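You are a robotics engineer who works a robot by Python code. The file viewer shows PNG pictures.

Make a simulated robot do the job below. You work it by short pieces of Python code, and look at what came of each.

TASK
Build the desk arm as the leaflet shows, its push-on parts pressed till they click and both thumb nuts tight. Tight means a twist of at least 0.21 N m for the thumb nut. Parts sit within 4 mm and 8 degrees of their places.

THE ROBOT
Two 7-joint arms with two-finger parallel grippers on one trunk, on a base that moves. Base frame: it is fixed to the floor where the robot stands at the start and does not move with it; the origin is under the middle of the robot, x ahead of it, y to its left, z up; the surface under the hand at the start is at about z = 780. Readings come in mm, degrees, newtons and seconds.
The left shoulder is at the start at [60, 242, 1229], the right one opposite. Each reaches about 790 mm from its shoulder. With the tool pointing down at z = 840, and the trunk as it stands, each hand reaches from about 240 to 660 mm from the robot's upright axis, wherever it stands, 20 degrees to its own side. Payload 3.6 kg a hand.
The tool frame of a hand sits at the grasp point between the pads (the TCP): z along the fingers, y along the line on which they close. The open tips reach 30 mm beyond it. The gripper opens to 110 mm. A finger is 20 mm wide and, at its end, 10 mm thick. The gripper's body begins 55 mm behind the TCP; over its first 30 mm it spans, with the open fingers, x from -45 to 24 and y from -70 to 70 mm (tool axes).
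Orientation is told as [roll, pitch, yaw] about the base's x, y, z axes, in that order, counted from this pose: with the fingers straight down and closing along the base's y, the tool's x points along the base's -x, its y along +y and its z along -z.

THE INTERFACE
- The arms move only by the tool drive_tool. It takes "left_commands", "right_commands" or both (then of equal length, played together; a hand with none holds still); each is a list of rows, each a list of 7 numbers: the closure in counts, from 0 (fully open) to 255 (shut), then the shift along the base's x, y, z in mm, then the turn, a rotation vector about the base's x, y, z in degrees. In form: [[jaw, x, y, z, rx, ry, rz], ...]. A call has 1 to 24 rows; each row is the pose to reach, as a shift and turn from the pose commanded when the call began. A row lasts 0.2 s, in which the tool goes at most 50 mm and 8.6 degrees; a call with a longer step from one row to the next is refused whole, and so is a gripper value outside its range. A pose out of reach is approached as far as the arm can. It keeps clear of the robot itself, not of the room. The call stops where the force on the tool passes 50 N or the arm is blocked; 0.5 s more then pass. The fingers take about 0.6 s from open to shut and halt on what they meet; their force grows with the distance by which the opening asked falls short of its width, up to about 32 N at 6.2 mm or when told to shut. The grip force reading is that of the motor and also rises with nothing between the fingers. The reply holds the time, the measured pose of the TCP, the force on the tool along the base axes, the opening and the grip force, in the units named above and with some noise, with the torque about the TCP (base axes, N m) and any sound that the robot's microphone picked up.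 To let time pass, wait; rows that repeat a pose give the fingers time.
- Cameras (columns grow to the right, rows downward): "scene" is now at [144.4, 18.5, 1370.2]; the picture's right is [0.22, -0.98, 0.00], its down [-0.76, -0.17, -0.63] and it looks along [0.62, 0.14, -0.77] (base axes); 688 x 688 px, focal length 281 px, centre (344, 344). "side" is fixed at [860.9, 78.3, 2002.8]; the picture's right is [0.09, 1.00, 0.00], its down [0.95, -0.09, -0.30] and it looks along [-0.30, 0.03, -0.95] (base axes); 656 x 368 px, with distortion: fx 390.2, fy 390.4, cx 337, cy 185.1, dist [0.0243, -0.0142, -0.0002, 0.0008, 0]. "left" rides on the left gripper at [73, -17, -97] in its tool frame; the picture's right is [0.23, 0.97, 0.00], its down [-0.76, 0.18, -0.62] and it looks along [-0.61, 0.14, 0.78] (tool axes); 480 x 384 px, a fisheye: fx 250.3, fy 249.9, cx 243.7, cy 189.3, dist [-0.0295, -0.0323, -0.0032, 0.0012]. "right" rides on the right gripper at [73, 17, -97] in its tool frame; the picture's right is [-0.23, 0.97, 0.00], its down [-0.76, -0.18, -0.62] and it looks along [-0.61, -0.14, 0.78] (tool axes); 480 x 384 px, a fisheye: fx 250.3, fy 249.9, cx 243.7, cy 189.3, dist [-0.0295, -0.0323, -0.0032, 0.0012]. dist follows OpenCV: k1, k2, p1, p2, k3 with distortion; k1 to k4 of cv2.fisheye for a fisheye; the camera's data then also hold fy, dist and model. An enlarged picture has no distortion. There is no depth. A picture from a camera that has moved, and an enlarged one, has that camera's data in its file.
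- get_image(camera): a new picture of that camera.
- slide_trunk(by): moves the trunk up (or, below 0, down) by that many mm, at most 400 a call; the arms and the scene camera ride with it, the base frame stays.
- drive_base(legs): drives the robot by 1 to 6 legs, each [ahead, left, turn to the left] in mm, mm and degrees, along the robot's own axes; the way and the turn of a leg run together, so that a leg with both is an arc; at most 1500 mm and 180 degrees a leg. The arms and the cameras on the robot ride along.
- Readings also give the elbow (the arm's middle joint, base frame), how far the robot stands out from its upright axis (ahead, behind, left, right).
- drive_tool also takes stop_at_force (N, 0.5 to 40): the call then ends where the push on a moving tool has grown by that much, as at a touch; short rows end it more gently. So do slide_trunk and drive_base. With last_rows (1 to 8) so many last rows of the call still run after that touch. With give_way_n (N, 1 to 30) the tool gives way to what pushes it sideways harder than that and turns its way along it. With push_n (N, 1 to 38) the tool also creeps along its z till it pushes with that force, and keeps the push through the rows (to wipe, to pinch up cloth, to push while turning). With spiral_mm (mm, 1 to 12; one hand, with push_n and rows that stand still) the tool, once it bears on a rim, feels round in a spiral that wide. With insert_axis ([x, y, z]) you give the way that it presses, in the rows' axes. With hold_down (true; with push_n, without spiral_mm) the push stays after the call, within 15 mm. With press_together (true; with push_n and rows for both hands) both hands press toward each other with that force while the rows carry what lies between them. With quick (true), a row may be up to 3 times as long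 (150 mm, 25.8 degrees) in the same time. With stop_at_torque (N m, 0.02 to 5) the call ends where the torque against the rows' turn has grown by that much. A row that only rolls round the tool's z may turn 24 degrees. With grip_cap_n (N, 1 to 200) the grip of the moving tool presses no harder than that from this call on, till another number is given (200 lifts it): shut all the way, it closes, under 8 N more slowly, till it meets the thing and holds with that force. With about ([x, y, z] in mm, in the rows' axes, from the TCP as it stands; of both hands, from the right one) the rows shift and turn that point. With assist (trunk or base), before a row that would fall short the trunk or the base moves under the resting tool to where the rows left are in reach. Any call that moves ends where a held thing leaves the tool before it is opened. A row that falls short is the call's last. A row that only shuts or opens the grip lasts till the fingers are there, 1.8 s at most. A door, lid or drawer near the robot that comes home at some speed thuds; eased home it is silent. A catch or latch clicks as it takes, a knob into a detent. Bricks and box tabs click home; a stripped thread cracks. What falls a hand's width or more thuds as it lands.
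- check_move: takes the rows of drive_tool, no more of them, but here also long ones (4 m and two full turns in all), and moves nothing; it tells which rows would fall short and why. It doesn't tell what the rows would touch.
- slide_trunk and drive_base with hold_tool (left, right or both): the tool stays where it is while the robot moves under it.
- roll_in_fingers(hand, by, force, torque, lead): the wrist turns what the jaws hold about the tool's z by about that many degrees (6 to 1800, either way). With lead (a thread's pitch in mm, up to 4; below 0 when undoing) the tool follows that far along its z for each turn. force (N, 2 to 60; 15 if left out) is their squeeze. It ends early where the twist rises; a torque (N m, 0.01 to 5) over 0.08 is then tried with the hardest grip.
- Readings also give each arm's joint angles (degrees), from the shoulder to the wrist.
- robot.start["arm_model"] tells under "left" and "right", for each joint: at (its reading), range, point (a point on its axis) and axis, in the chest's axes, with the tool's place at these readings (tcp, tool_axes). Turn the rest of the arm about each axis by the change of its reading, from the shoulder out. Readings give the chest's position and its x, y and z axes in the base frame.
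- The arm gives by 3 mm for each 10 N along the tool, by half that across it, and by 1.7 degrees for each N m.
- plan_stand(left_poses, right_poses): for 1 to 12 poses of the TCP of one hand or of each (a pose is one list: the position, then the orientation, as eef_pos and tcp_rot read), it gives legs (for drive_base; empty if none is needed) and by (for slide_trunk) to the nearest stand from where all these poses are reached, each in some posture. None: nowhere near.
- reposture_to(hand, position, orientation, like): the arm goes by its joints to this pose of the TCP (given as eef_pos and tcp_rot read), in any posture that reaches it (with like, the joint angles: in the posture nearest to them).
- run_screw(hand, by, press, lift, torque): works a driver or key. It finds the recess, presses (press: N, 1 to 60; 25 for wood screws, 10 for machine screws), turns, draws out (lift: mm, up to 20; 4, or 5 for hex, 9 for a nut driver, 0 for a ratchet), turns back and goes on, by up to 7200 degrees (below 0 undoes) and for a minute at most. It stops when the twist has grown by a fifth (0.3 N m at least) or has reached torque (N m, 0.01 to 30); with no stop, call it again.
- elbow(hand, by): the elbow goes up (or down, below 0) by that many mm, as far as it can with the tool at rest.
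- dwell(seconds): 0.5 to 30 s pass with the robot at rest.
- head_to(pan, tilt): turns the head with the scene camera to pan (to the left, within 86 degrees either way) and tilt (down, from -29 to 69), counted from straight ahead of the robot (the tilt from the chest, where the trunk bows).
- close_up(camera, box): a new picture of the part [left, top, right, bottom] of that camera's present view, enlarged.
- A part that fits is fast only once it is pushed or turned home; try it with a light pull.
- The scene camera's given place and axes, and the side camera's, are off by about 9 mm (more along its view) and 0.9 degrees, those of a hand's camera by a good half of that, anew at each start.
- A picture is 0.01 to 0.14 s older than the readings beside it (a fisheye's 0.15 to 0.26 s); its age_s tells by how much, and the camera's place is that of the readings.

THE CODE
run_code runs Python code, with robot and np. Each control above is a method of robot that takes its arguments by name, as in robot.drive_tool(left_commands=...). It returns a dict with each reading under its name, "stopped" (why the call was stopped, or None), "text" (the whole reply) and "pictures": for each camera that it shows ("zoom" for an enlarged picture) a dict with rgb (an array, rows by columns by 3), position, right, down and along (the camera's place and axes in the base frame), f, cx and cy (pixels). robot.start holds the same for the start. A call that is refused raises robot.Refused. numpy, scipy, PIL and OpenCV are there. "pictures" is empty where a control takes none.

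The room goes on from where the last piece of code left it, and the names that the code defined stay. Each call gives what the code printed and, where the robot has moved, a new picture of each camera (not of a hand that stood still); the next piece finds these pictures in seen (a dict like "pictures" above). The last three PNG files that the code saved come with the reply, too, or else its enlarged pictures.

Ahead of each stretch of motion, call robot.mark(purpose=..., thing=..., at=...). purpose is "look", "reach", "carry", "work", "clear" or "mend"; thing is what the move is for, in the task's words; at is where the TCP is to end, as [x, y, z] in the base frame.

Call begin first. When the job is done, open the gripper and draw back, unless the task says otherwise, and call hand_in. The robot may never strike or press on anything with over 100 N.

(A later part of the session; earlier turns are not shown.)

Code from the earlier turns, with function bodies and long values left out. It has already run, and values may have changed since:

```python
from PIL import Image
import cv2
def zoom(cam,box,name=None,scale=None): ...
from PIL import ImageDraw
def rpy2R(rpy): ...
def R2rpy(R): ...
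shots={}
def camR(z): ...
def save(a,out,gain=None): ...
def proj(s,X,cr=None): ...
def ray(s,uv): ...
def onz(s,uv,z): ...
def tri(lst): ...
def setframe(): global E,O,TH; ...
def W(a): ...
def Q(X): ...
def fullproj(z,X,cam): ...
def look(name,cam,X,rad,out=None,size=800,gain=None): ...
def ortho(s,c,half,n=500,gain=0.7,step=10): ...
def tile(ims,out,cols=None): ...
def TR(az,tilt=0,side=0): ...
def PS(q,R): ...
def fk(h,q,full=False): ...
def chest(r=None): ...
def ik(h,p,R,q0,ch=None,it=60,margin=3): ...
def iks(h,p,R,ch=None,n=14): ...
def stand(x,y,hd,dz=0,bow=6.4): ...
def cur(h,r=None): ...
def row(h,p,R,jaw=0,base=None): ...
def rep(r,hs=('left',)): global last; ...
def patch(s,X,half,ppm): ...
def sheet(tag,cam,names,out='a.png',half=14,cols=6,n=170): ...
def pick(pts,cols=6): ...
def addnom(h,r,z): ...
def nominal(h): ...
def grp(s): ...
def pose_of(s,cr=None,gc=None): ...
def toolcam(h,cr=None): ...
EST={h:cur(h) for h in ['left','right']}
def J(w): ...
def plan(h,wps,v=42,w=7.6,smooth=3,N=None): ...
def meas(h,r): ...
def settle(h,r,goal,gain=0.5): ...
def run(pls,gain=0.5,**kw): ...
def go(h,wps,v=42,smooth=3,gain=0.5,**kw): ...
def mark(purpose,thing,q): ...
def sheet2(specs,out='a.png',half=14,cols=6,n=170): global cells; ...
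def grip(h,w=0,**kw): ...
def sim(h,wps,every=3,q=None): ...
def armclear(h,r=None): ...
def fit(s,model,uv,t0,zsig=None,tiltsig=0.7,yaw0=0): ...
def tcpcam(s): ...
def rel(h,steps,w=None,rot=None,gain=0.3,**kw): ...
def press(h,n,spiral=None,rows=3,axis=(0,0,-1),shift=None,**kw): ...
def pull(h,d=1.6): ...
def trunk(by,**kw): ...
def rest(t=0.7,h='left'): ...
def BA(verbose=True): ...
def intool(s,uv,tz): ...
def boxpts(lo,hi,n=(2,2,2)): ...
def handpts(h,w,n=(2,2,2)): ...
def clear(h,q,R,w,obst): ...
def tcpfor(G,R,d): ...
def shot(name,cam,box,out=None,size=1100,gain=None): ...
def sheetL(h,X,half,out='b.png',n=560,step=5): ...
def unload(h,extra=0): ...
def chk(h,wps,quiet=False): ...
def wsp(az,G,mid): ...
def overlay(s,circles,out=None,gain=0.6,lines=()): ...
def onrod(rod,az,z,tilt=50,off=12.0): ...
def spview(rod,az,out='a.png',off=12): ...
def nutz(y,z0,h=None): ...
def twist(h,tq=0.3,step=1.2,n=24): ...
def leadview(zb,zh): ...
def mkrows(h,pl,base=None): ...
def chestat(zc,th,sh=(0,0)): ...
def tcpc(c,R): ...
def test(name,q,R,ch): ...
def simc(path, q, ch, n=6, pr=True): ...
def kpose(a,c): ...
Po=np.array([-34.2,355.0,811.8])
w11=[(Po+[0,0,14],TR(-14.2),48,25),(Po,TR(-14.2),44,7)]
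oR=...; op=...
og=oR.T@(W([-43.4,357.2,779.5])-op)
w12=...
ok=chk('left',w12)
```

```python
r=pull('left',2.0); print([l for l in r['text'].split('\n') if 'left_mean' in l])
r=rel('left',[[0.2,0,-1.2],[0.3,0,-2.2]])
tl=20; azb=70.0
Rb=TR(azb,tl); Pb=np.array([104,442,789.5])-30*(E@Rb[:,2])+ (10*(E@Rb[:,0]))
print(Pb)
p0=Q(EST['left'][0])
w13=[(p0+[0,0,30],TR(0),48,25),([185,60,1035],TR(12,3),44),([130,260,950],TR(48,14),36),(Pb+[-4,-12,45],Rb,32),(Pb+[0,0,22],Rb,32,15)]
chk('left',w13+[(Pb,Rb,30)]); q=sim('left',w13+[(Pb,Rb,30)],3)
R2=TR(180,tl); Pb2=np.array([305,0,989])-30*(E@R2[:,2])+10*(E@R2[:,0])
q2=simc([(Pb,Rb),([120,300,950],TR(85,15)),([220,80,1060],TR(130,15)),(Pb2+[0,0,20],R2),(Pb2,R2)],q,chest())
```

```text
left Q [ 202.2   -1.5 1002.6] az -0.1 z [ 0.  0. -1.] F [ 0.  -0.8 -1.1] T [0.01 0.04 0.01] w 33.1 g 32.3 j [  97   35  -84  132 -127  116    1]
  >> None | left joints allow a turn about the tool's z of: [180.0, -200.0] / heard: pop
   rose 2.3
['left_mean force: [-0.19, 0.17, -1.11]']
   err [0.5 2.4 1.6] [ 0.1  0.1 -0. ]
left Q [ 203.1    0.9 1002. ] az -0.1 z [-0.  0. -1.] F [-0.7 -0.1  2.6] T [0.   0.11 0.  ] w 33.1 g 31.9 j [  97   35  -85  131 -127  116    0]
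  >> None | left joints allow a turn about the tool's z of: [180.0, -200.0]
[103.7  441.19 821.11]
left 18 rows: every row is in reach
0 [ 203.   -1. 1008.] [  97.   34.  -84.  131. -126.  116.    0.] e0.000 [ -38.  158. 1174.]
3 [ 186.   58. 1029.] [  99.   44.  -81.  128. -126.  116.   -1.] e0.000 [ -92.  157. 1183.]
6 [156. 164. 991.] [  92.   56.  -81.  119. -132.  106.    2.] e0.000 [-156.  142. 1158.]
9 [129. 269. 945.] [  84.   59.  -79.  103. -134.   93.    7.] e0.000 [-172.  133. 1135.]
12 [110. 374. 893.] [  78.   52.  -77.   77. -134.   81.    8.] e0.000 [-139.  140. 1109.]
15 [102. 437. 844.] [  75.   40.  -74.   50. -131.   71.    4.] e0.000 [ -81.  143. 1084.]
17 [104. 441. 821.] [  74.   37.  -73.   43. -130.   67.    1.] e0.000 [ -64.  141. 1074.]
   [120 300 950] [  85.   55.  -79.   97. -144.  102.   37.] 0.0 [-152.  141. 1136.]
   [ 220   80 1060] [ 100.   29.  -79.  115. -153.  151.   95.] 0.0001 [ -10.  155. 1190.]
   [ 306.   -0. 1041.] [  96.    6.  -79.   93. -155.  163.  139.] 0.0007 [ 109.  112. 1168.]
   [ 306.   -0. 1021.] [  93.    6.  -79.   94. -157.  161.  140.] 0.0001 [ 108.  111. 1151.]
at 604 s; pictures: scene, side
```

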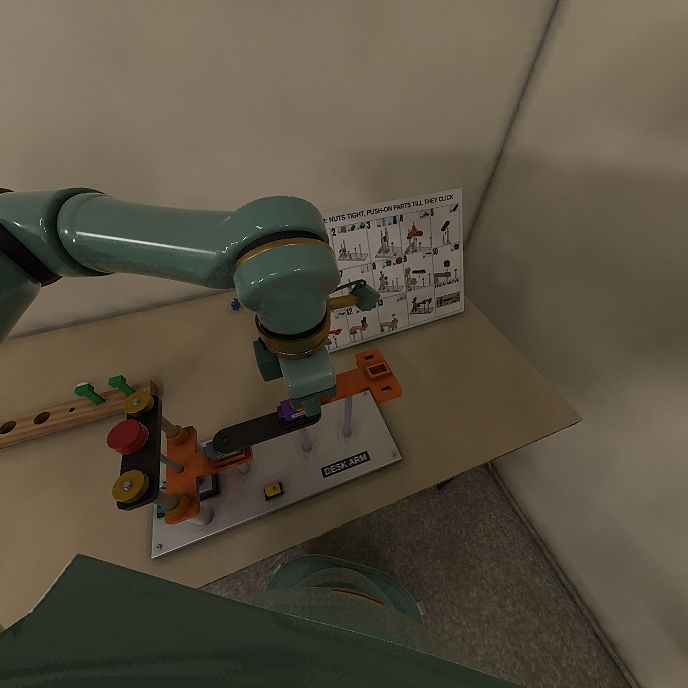

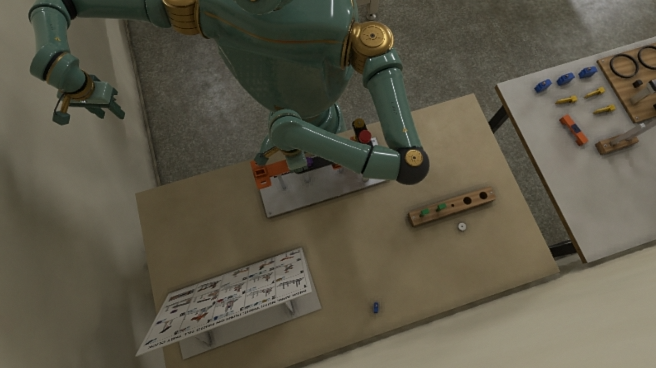

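```python
look('r0','scene',W([140,0,945]),85,size=900)
mark('mend','orange link',Q(EST['left'][0])+[0,0,5])
r=rel('left',[[-0.3,-0.6,2.5],[-0.3,-0.6,5],[-0.3,-0.6,5],[-0.3,-0.6,5]]); print([l for l in r['text'].split('\n') if 'left_mean' in l])
look('r1','scene',W([140,0,945]),85,size=900)
tile([(255*(shots[k]['img']/255)**0.6).astype(np.uint8) for k in('r0','r1')],'a.png')
```

```text
err [-0.2  0.6 -0.4] [ 0.1 -0.   0. ]
left Q [ 202.2   -0.7 1005.5] az -0.1 z [ 0.  0. -1.] F [-0.4 -0.8 -1.2] T [ 0.02  0.01 -0.04] w 33.1 g 31.6 j [  97   35  -84  132 -127  116    1]
  >> None | left joints allow a turn about the tool's z of: [180.0, -200.0]
['left_mean force: [0.21, 0.17, -1.02]']
at 605 s; pictures: scene, left, side, a.png
```

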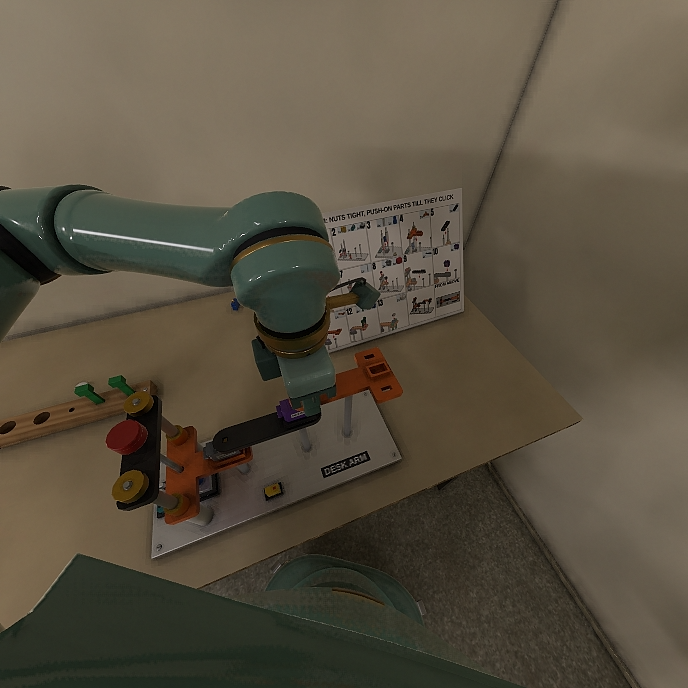

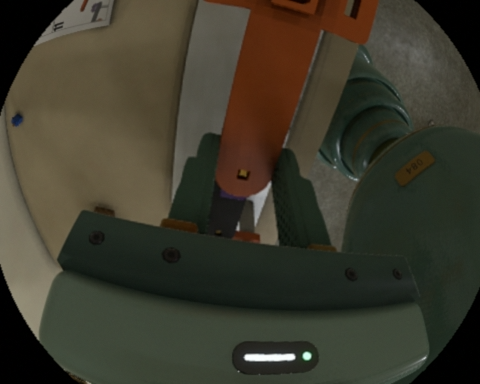

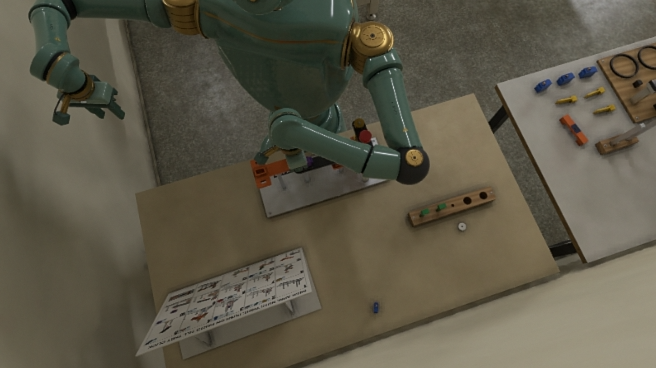

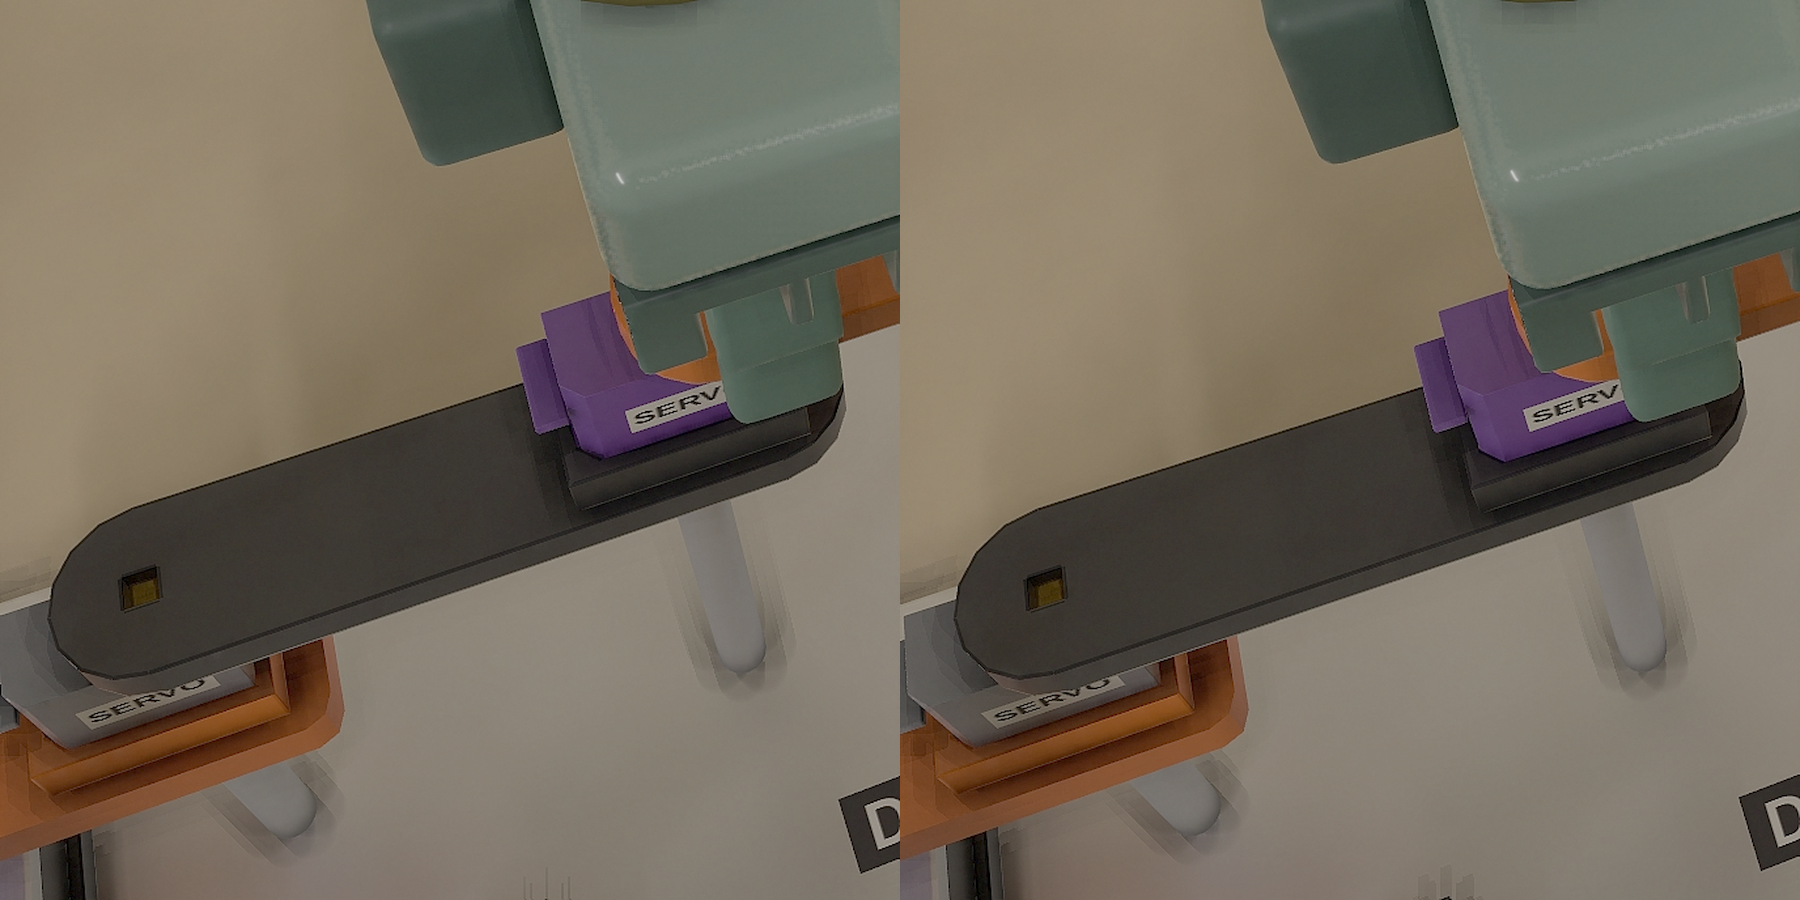

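```python
mark('mend','purple servo',[202.6,0,1000.5])
r=rel('left',[[0.2,0.4,4],[0.3,0.5,8],[0.3,0.5,10]])
look('r1','scene',W([180,0,955]),45,'a.png',size=700)
r=rel('left',[[0,0,-v] for v in(2,4.5,7,9.5,12,14,16,18)],stop_at_force=8)
look('r2','scene',W([180,0,955]),45,'b.png',size=700)
```

```text
err [ 0.1  1.3 -0.9] [ 0. -0.  0.]
left Q [ 202.7    0.6 1014.9] az -0.1 z [ 0.  0. -1.] F [-0.2  0.5 -0.9] T [-0.03  0.02 -0.03] w 33.1 g 31.8 j [  98   34  -83  131 -125  117    0]
  >> None | left joints allow a turn about the tool's z of: [180.0, -200.0]
   err [0.2 1.9 3.8] [-0.4 -0.1 -0. ]
left Q [ 202.8    1.6 1001.3] az -0.1 z [ 0.   -0.01 -1.  ] F [-0.9  0.2 -0.3] T [-0.    0.04 -0.02] w 33.1 g 31.8 j [  96   35  -85  131 -127  115    0]
  >> stopped in row 8 (left hand): the force on the tool changed by as much as was asked; the commanded pose now lies on the row's line, as far along as the tool got | left joints allow a turn about the tool's z of: [180.0, -200.0] / stopped in row 8 (left hand): the force on the tool changed by as much as was asked; the commanded pose now lies on the row's line, as far along as the tool got
at 608 s; pictures: scene, left, side, a.png, b.png
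```

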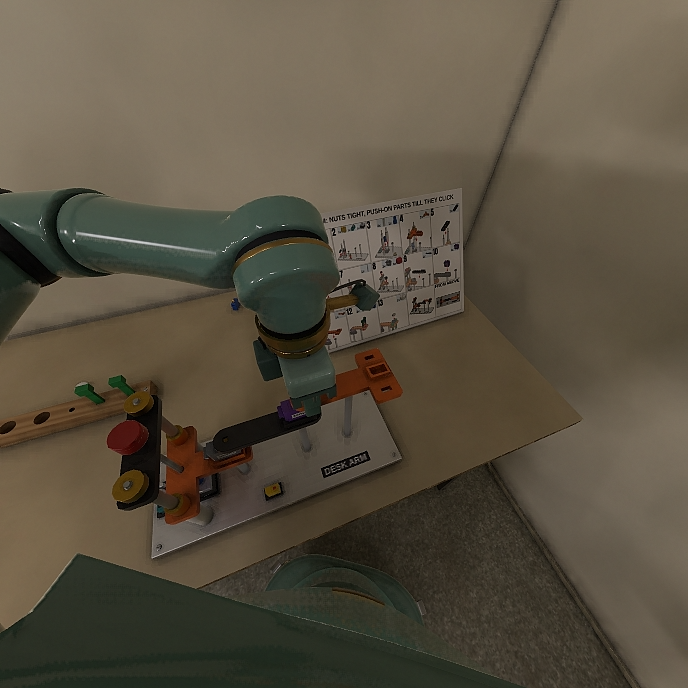

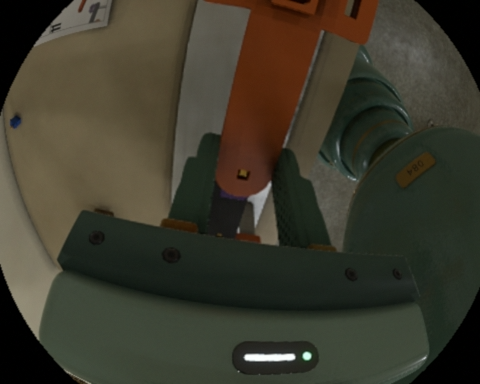

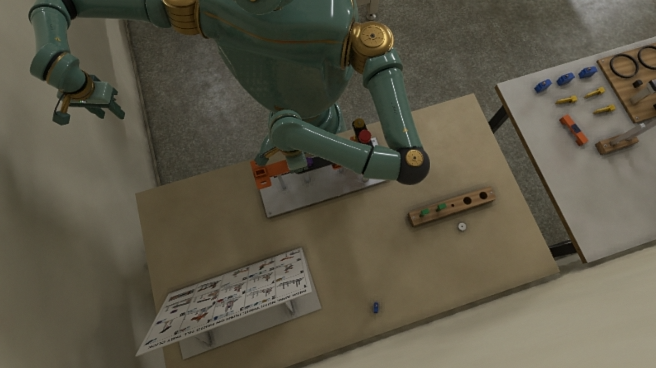

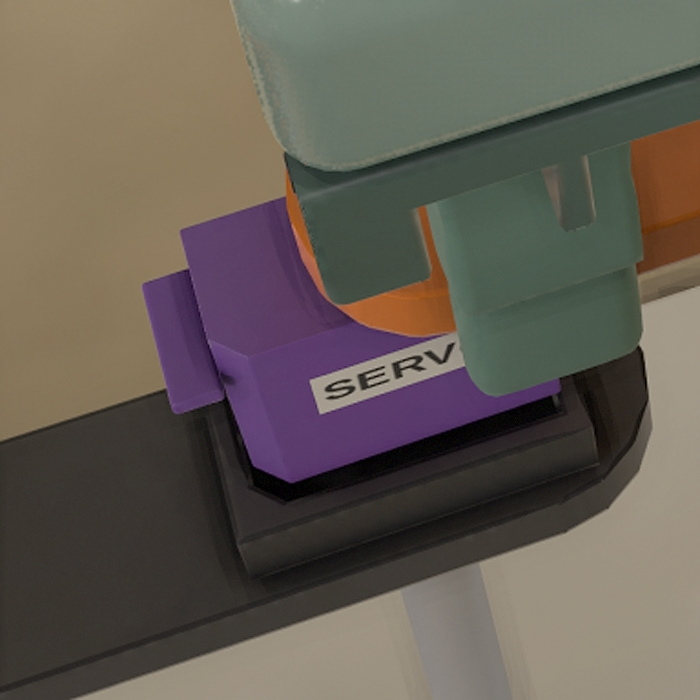

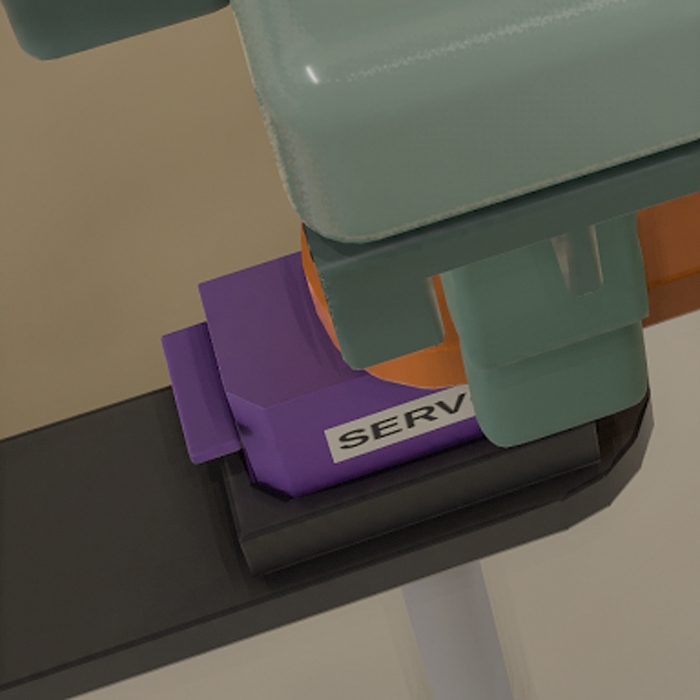

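```python
r=press('left',16); print([l for l in r['text'].split('\n') if 'left_mean' in l or 'heard' in l])
```

```text
left Q [ 202.7    1.5 1000.9] az -0.1 z [ 0.01 -0.   -1.  ] F [-3.3  0.6 15.1] T [ 0.07 -0.02  0.  ] w 33.1 g 32.4 j [  96   35  -85  131 -127  115    1]
  >> None | left joints allow a turn about the tool's z of: [180.0, -200.0]
['left_mean force: [-0.6, 2.68, 12.62]']
at 609 s; pictures: scene, side
```

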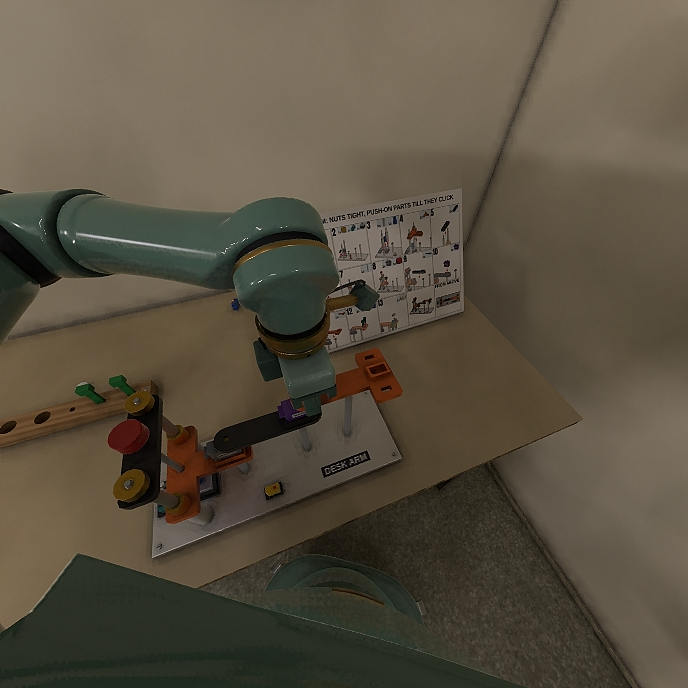

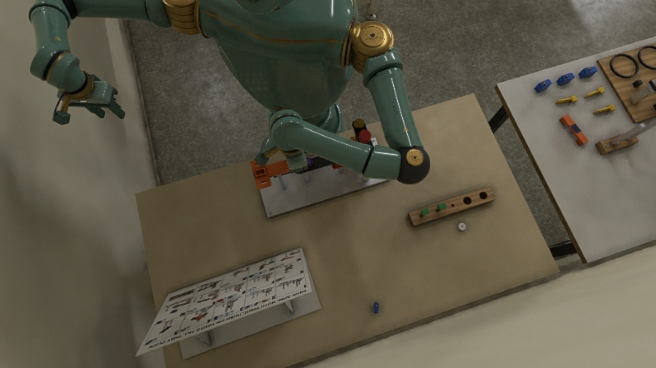

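```python
r=press('left',23,rows=5); print([l for l in r['text'].split('\n') if 'left_mean' in l or 'heard' in l])
look('r2','scene',W([180,0,955]),45,'b.png',size=700)
```

```text
left Q [ 202.7    1.4 1000.8] az -0.1 z [ 0.01  0.   -1.  ] F [-3.4 -0.7 21.9] T [ 0.1   0.05 -0.02] w 33.1 g 31.8 j [  96   35  -85  131 -127  115    1]
  >> None | left joints allow a turn about the tool's z of: [180.0, -200.0]
['left_mean force: [-0.46, 3.61, 21.28]']
at 611 s; pictures: scene, side, b.png
```

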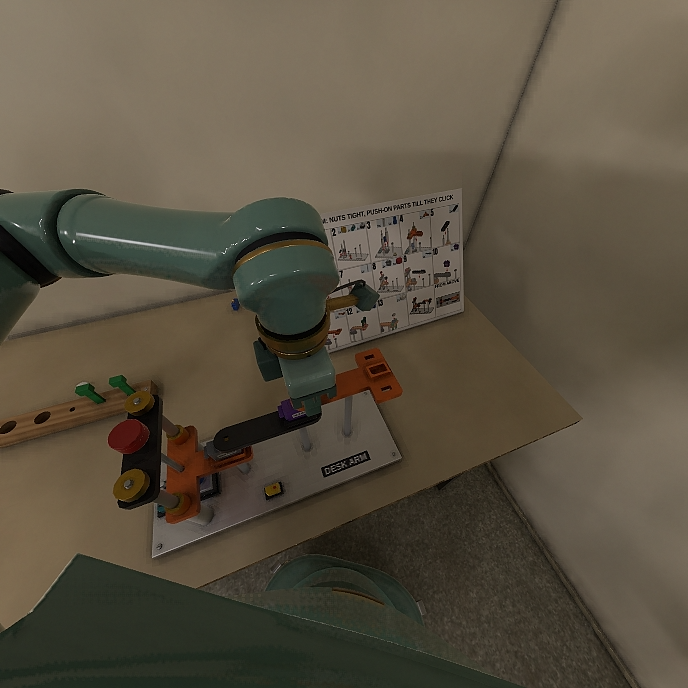

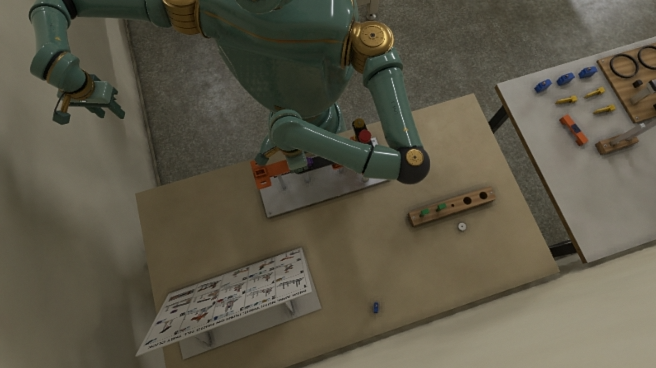

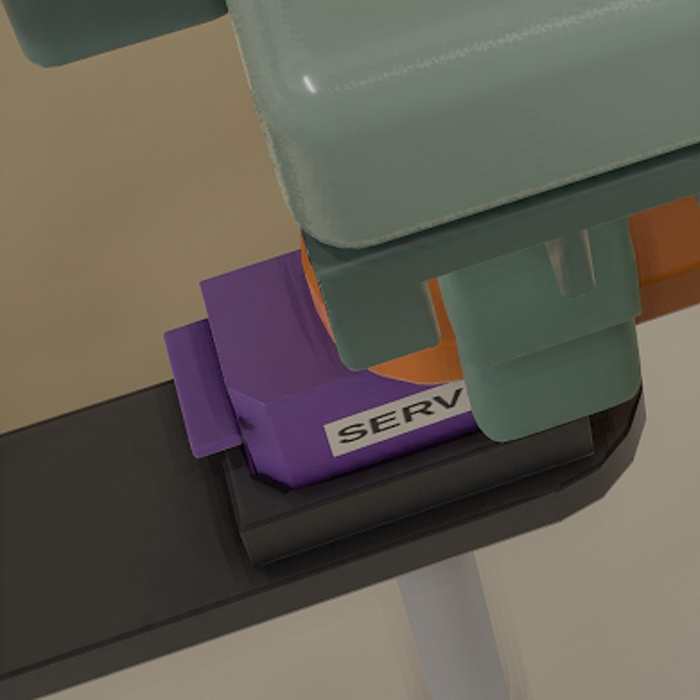

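```python
def vplane(s,e2,c,half,n=600,gain=0.55,step=5):
    s=shots[s]; g=(np.arange(n)+.5-n/2)*2*half/n
    A,B=np.meshgrid(c[0]+g,c[1]-g); X=W(np.stack([A,np.full_like(A,e2),B],-1))
    uv=(proj(s,X)-0.5).astype(np.float32); im=cv2.remap(s['img'],uv[...,0],uv[...,1],cv2.INTER_CUBIC)
    im=Image.fromarray((255*(im/255.)**gain).astype(np.uint8)); d=ImageDraw.Draw(im); k=n/2/half
    for b in np.arange(np.ceil((c[1]-half)/step)*step,c[1]+half,step):
        y=n/2-(b-c[1])*k; d.line([0,y,8,y],fill='white'); d.text((10,y-5),'%d'%b,fill='white')
        for a in np.arange(np.ceil((c[0]-half)/step)*step,c[0]+half,step):
            x=(a-c[0])*k+n/2; d.point([(x,y),(x+1,y),(x-1,y),(x,y+1),(x,y-1)],fill='cyan')
    for a in np.arange(np.ceil((c[0]-half)/step)*step,c[0]+half,step):
        x=(a-c[0])*k+n/2; d.text((x+2,8),'%d'%a,fill='white'); d.line([x,0,x,8],fill='white')
    return im
tile([vplane(k,-10,[182,945],27) for k in('sv','r0','r2')],'a.png')
```

```text
at 611 s; pictures: a.png
```

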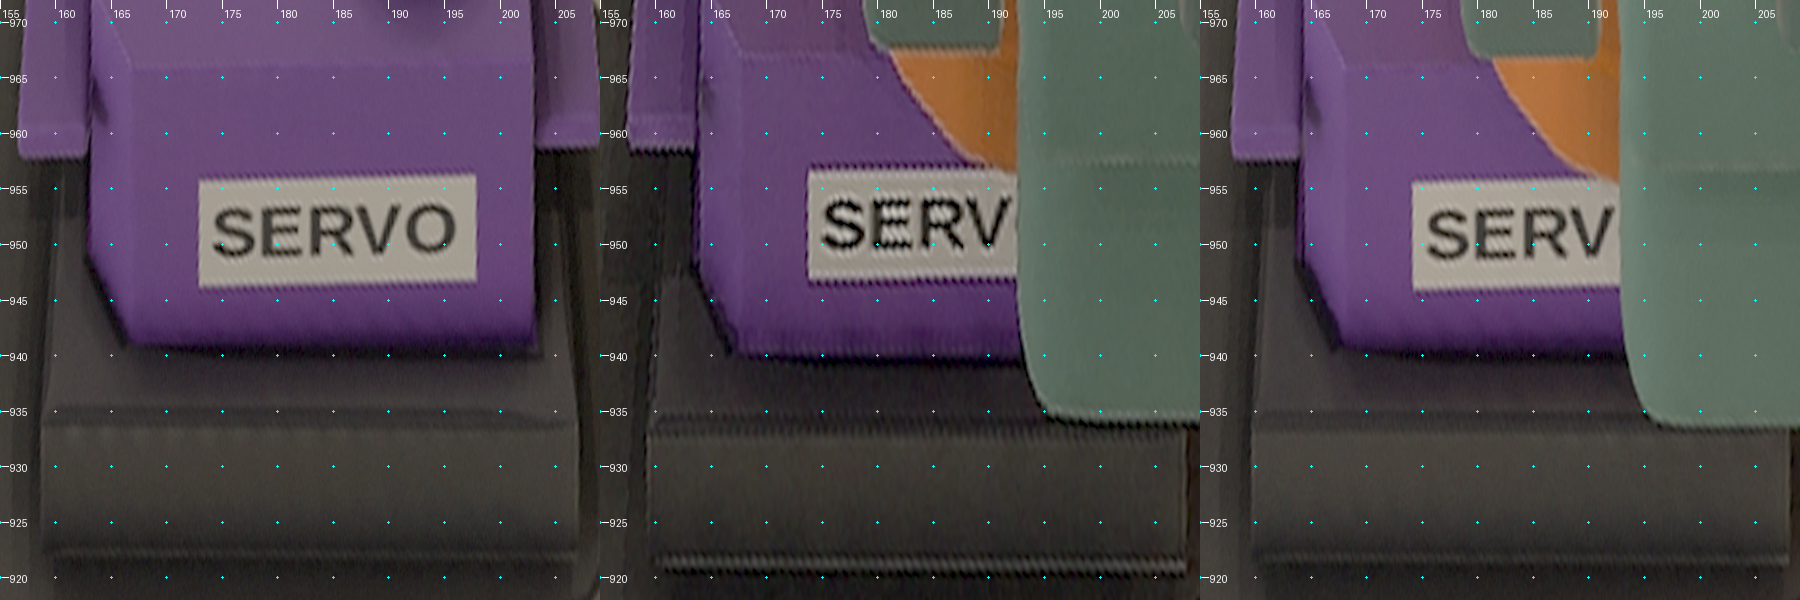

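```python
r=robot.drive_tool(left_commands=[[255,0,0,v,0,0,0] for v in(3,6,6,6)]); settle('left',r,None); rep(r,('left',)); print([l for l in r['text'].split('\n') if 'left_mean' in l])
r=rel('left',[[0,0,0.3*k] for k in range(1,14)],stop_at_force=2.0+max(0,r['left_mean force'][2]))
r=robot.dwell(seconds=0.6); print(r['left_mean force'],Q(r['left_eef_pos']).round(1))
look('r3','scene',W([180,0,955]),45,size=700)
tile([vplane(k,-10,[182,945],27) for k in('r2','r3')],'a.png')
```

```text
left Q [ 202.7    1.4 1001. ] az -0.1 z [ 0. -0. -1.] F [-1.6  1.   5.8] T [ 0.13  0.   -0.04] w 33.1 g 32.1 j [  97   35  -85  132 -127  115    1]
  >> None | left joints allow a turn about the tool's z of: [180.0, -200.0]
['left_mean force: [0.86, 1.82, 6.02]']
   err [-0.3 -1.6 -1.7] [-0.1 -0.   0.3]
left Q [ 202.4   -0.2 1003.2] az 0.2 z [ 0. -0. -1.] F [-0.3  0.5 -0.8] T [ 0.04  0.02 -0.04] w 33.1 g 32.3 j [  97   35  -85  132 -127  116    1]
  >> None | left joints allow a turn about the tool's z of: [180.0, -200.0]
[0.34, 0.28, -1.04] [ 202.4   -0.2 1003.1]
at 615 s; pictures: scene, side, a.png
```

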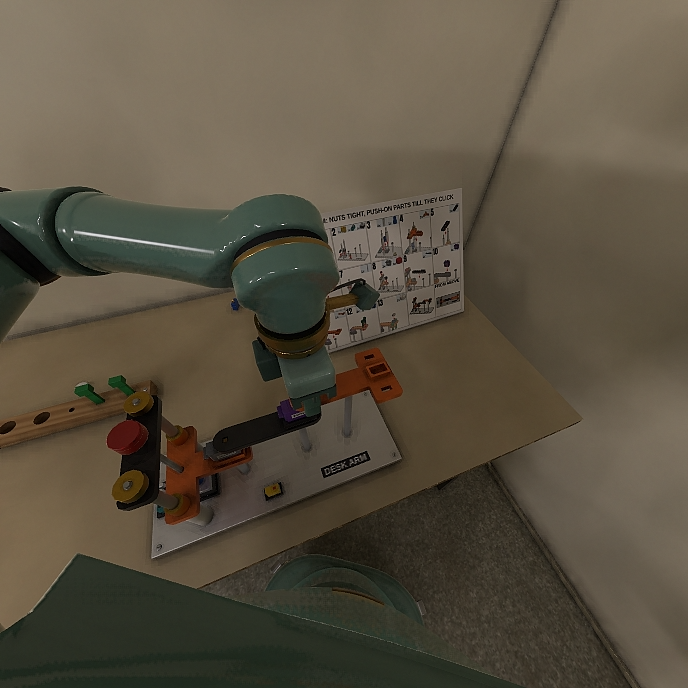

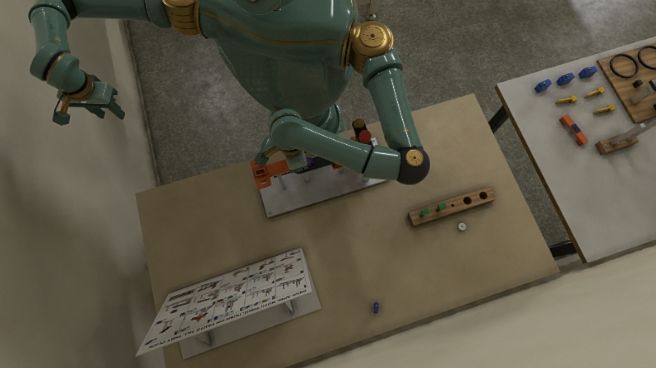

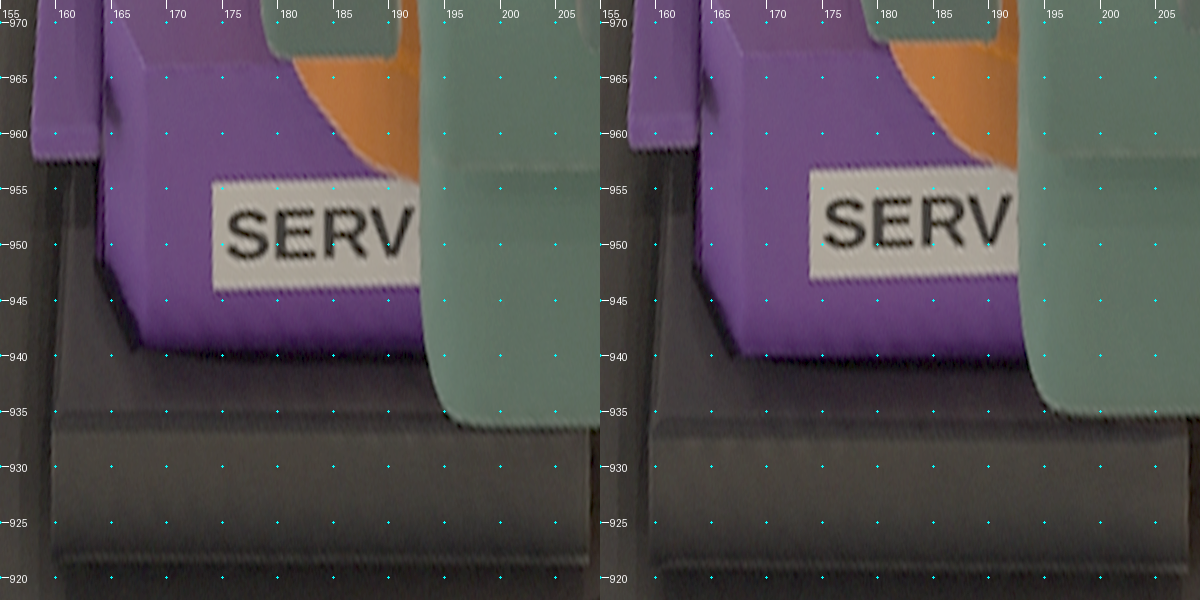

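```python
mark('mend','purple servo',[202.6,0,1000.5])
p1,R1_=EST['left']
r=rel('left',[[0,0,v] for v in(6,15,26,34,36,33,25,18,14,13)]); 
look('r1','scene',W([180,0,955]),45,'a.png',size=700)
r=rel('left',[[0.1,0.3,-v] for v in(2,4.5,7,9.5,12,14,16,18,20)],stop_at_force=12)
look('r2','scene',W([180,0,955]),45,'b.png',size=700)
```

```text
err [ 0.1 -1.7 -1.3] [-0.2  0.1  0.2]
left Q [ 202.8   -0.8 1016.1] az 0.2 z [ 0. -0. -1.] F [-0.2 -0.1 -0.7] T [-0.01  0.03  0.03] w 33.1 g 31.7 j [  98   35  -84  132 -125  116    0]
  >> None | left joints allow a turn about the tool's z of: [180.0, -200.0]
   err [-0.1 -0.9  4. ] [-0.1 -0.1 -0.2]
left Q [ 202.7   -0.1 1001. ] az -0.1 z [ 0.01 -0.   -1.  ] F [-2.4  0.4  2.8] T [ 0.03 -0.02  0.  ] w 33.1 g 32.9 j [  97   35  -85  131 -127  115    1]
  >> stopped in row 9 (left hand): the force on the tool changed by as much as was asked; the commanded pose now lies on the row's line, as far along as the tool got | left joints allow a turn about the tool's z of: [180.0, -200.0] / stopped in row 9 (left hand): the force on the tool changed by as much as was asked; the commanded pose now lies on the row's line, as far along as the tool got
at 620 s; pictures: scene, side, a.png, b.png
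```

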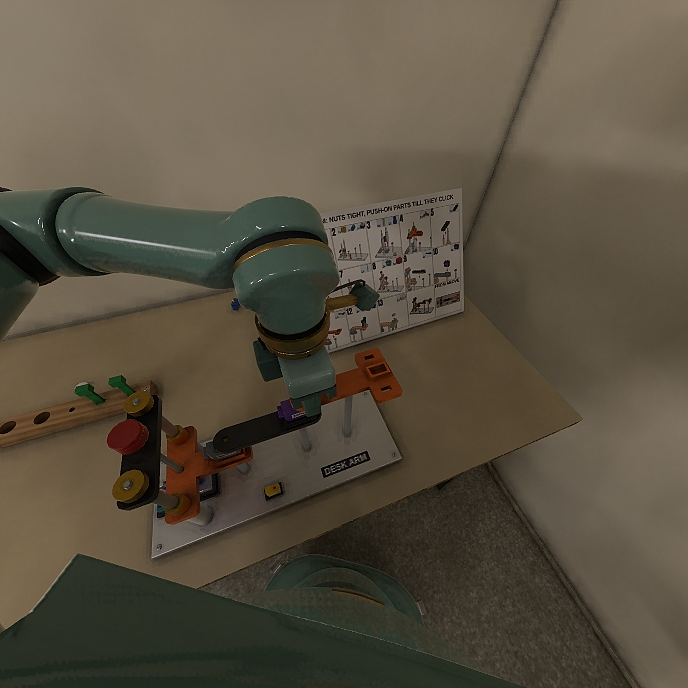

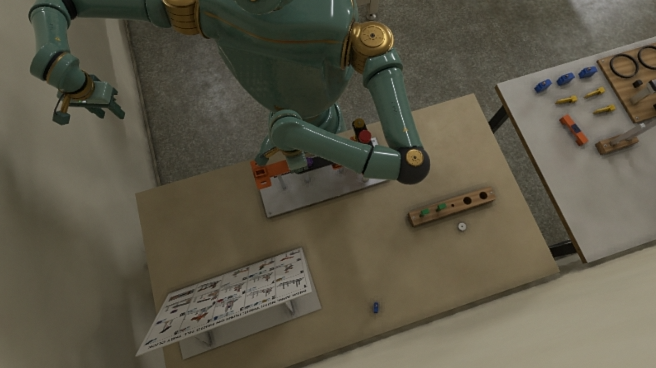

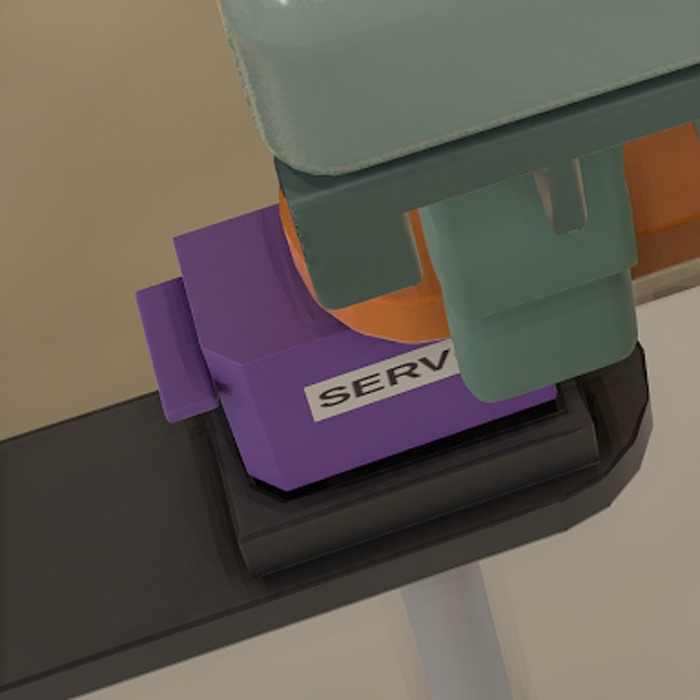

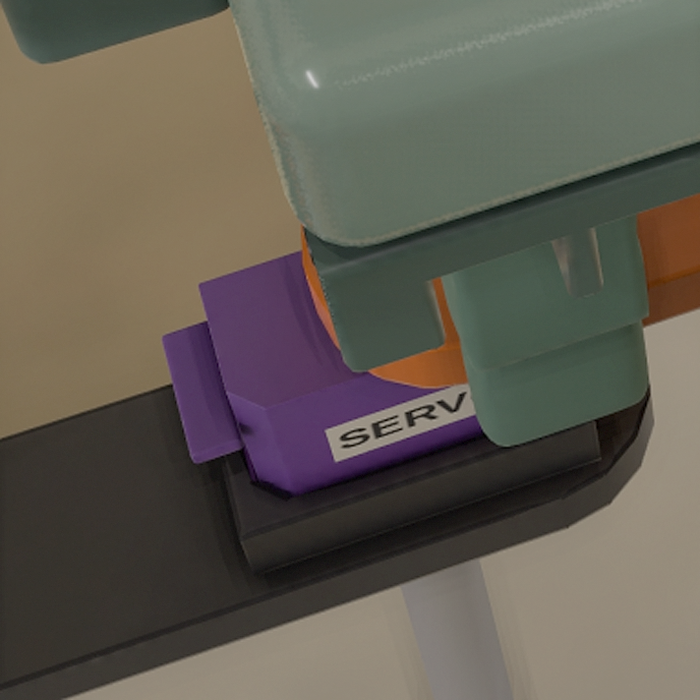

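```python
w14=[([185,0,997],TR(0),46,20),([166,0,985],TR(0),44,15),([166,0,980],TR(0),40,6)]
if chk('left',w14):
    mark('mend','purple servo',[166,0,980])
    grip('left',46)
    go('left',w14); rest(0.5)
    look('held','left',W([175,0,965]),35,'a.png',size=700); tc=Q(tcpcam('held')[0]); print('tcp',tc.round(1))
    tile([ortho('held',[175,0,966],30,600,step=5),ortho('held',[175,0,978],30,600,step=5)],'b.png')
    look('r2','scene',W([180,0,955]),45,'c.png',size=700)
```

```text
left 6 rows: every row is in reach
   err [ 0.4  0.4 -0.4] [0. 0. 0.]
left Q [ 203.1    0.3 1000.6] az -0.1 z [ 0.01 -0.   -1.  ] F [ 0.5  0.4 -0.3] T [ 0.02 -0.03  0.  ] w 46.8 g 0.0 j [  97   35  -85  131 -127  115    1]
  >> None | left joints allow a turn about the tool's z of: [180.0, -200.0]
   err [-1.2 -0.7  0.9] [0.  0.  0.3]
left Q [164.8  -0.7 980.9] az 0.3 z [ 0.  0. -1.] F [-0.3  0.8  0.4] T [ 0.06 -0.02  0.01] w 40.2 g 0.0 j [  94   42  -87  138 -129  113    2]
  >> None | left joints allow a turn about the tool's z of: [190.0, -200.0]
   err [-0.6 -0.4  0.5] [0.  0.  0.1]
left Q [164.8  -0.7 981. ] az 0.3 z [ 0.  0. -1.] F [-0.9  0.2 -0.5] T [-0.03  0.01  0.01] w 40.2 g 0.1 j [  94   42  -87  138 -129  113    2]
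tcp [165.   -0.6 980.8]
at 623 s; pictures: scene, left, side, a.png, b.png, c.png
```

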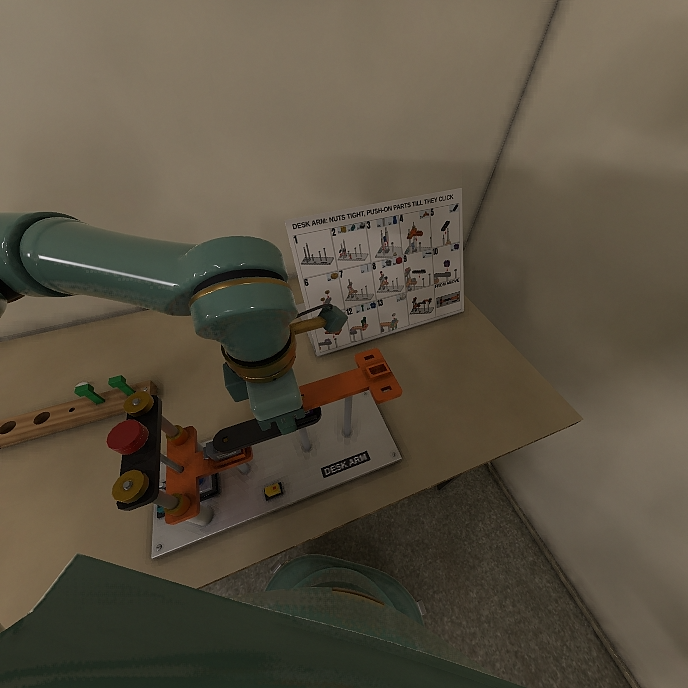

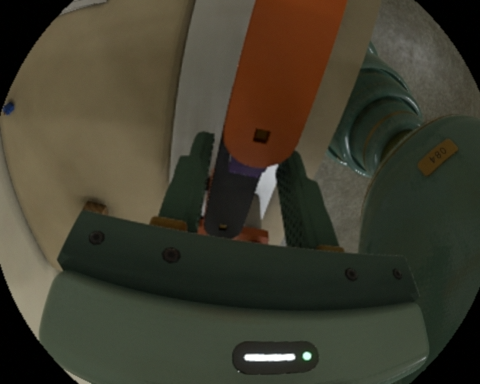

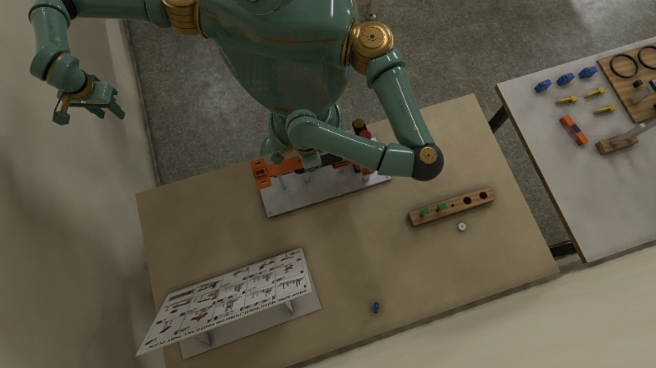

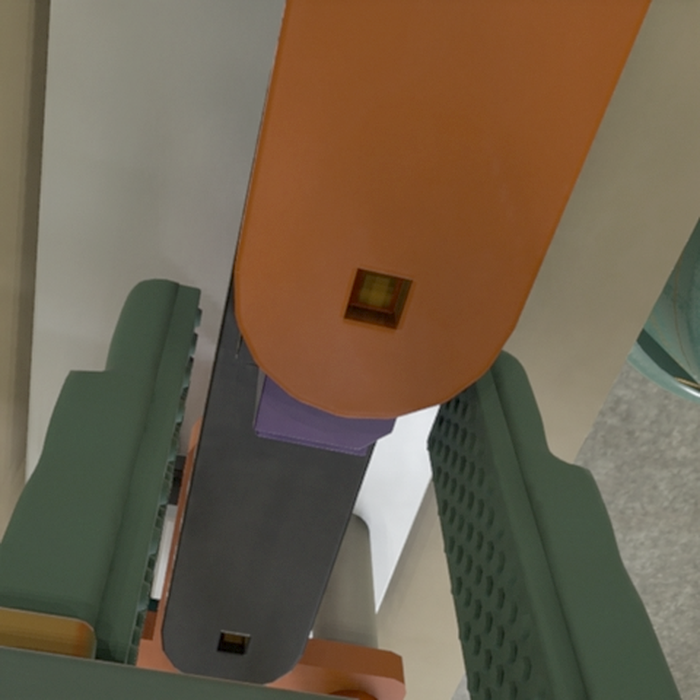

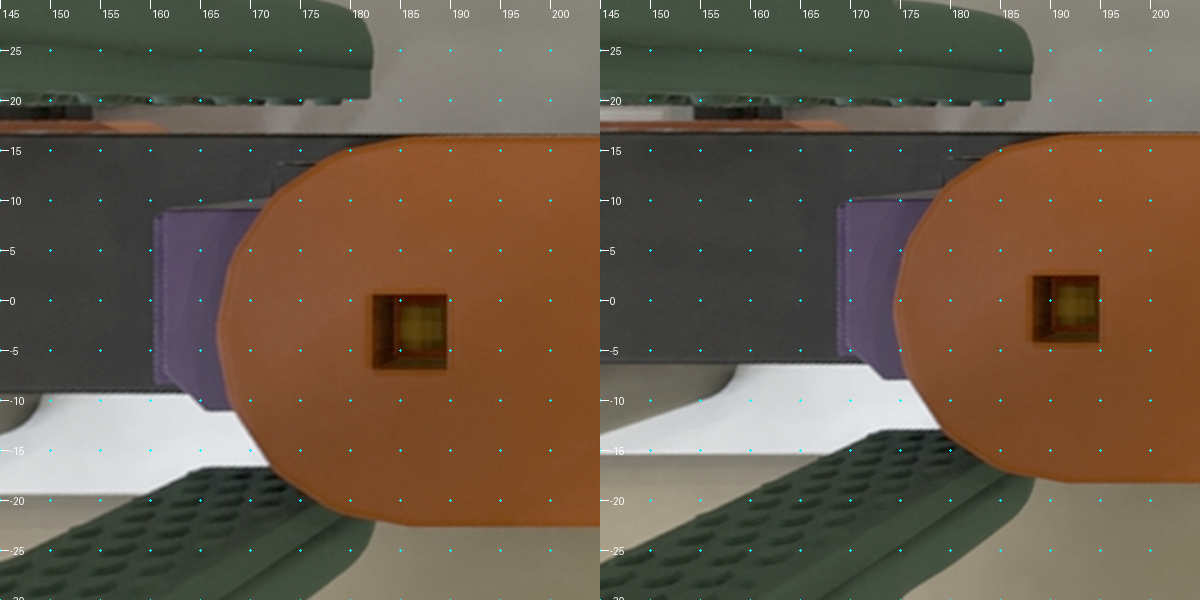

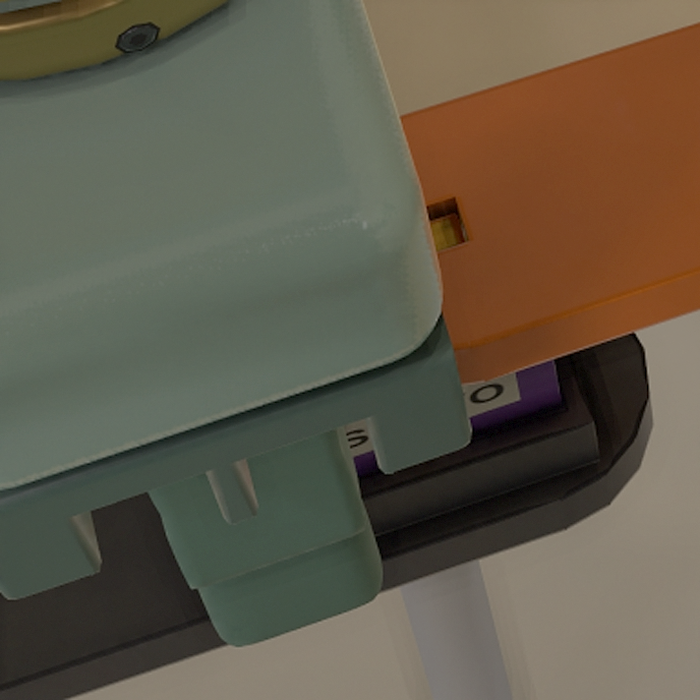

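```python
grip('left',0)
r=press('left',18,rows=3); print([l for l in r['text'].split('\n') if 'left_mean' in l or 'heard' in l])
```

```text
err [ 0.8 -0.5  0.6] [-0.   0.2  0.1]
left Q [165.8  -1.1 981.4] az 0.3 z [-0. -0. -1.] F [-1.2 -1.7  0.4] T [0.07 0.02 0.04] w 19.0 g 32.4 j [  94   41  -87  138 -129  113    2]
  >> None | left joints allow a turn about the tool's z of: [190.0, -200.0] / heard: snap
left Q [165.8  -1.2 981.1] az 0.4 z [-0.  0. -1.] F [-3.8  0.3 17.6] T [ 0.04  0.11 -0.02] w 19.0 g 31.9 j [  94   42  -87  138 -130  113    2]
  >> None | left joints allow a turn about the tool's z of: [190.0, -200.0]
['left_mean force: [-0.59, 1.94, 14.77]']
at 624 s; pictures: scene, left, side
```

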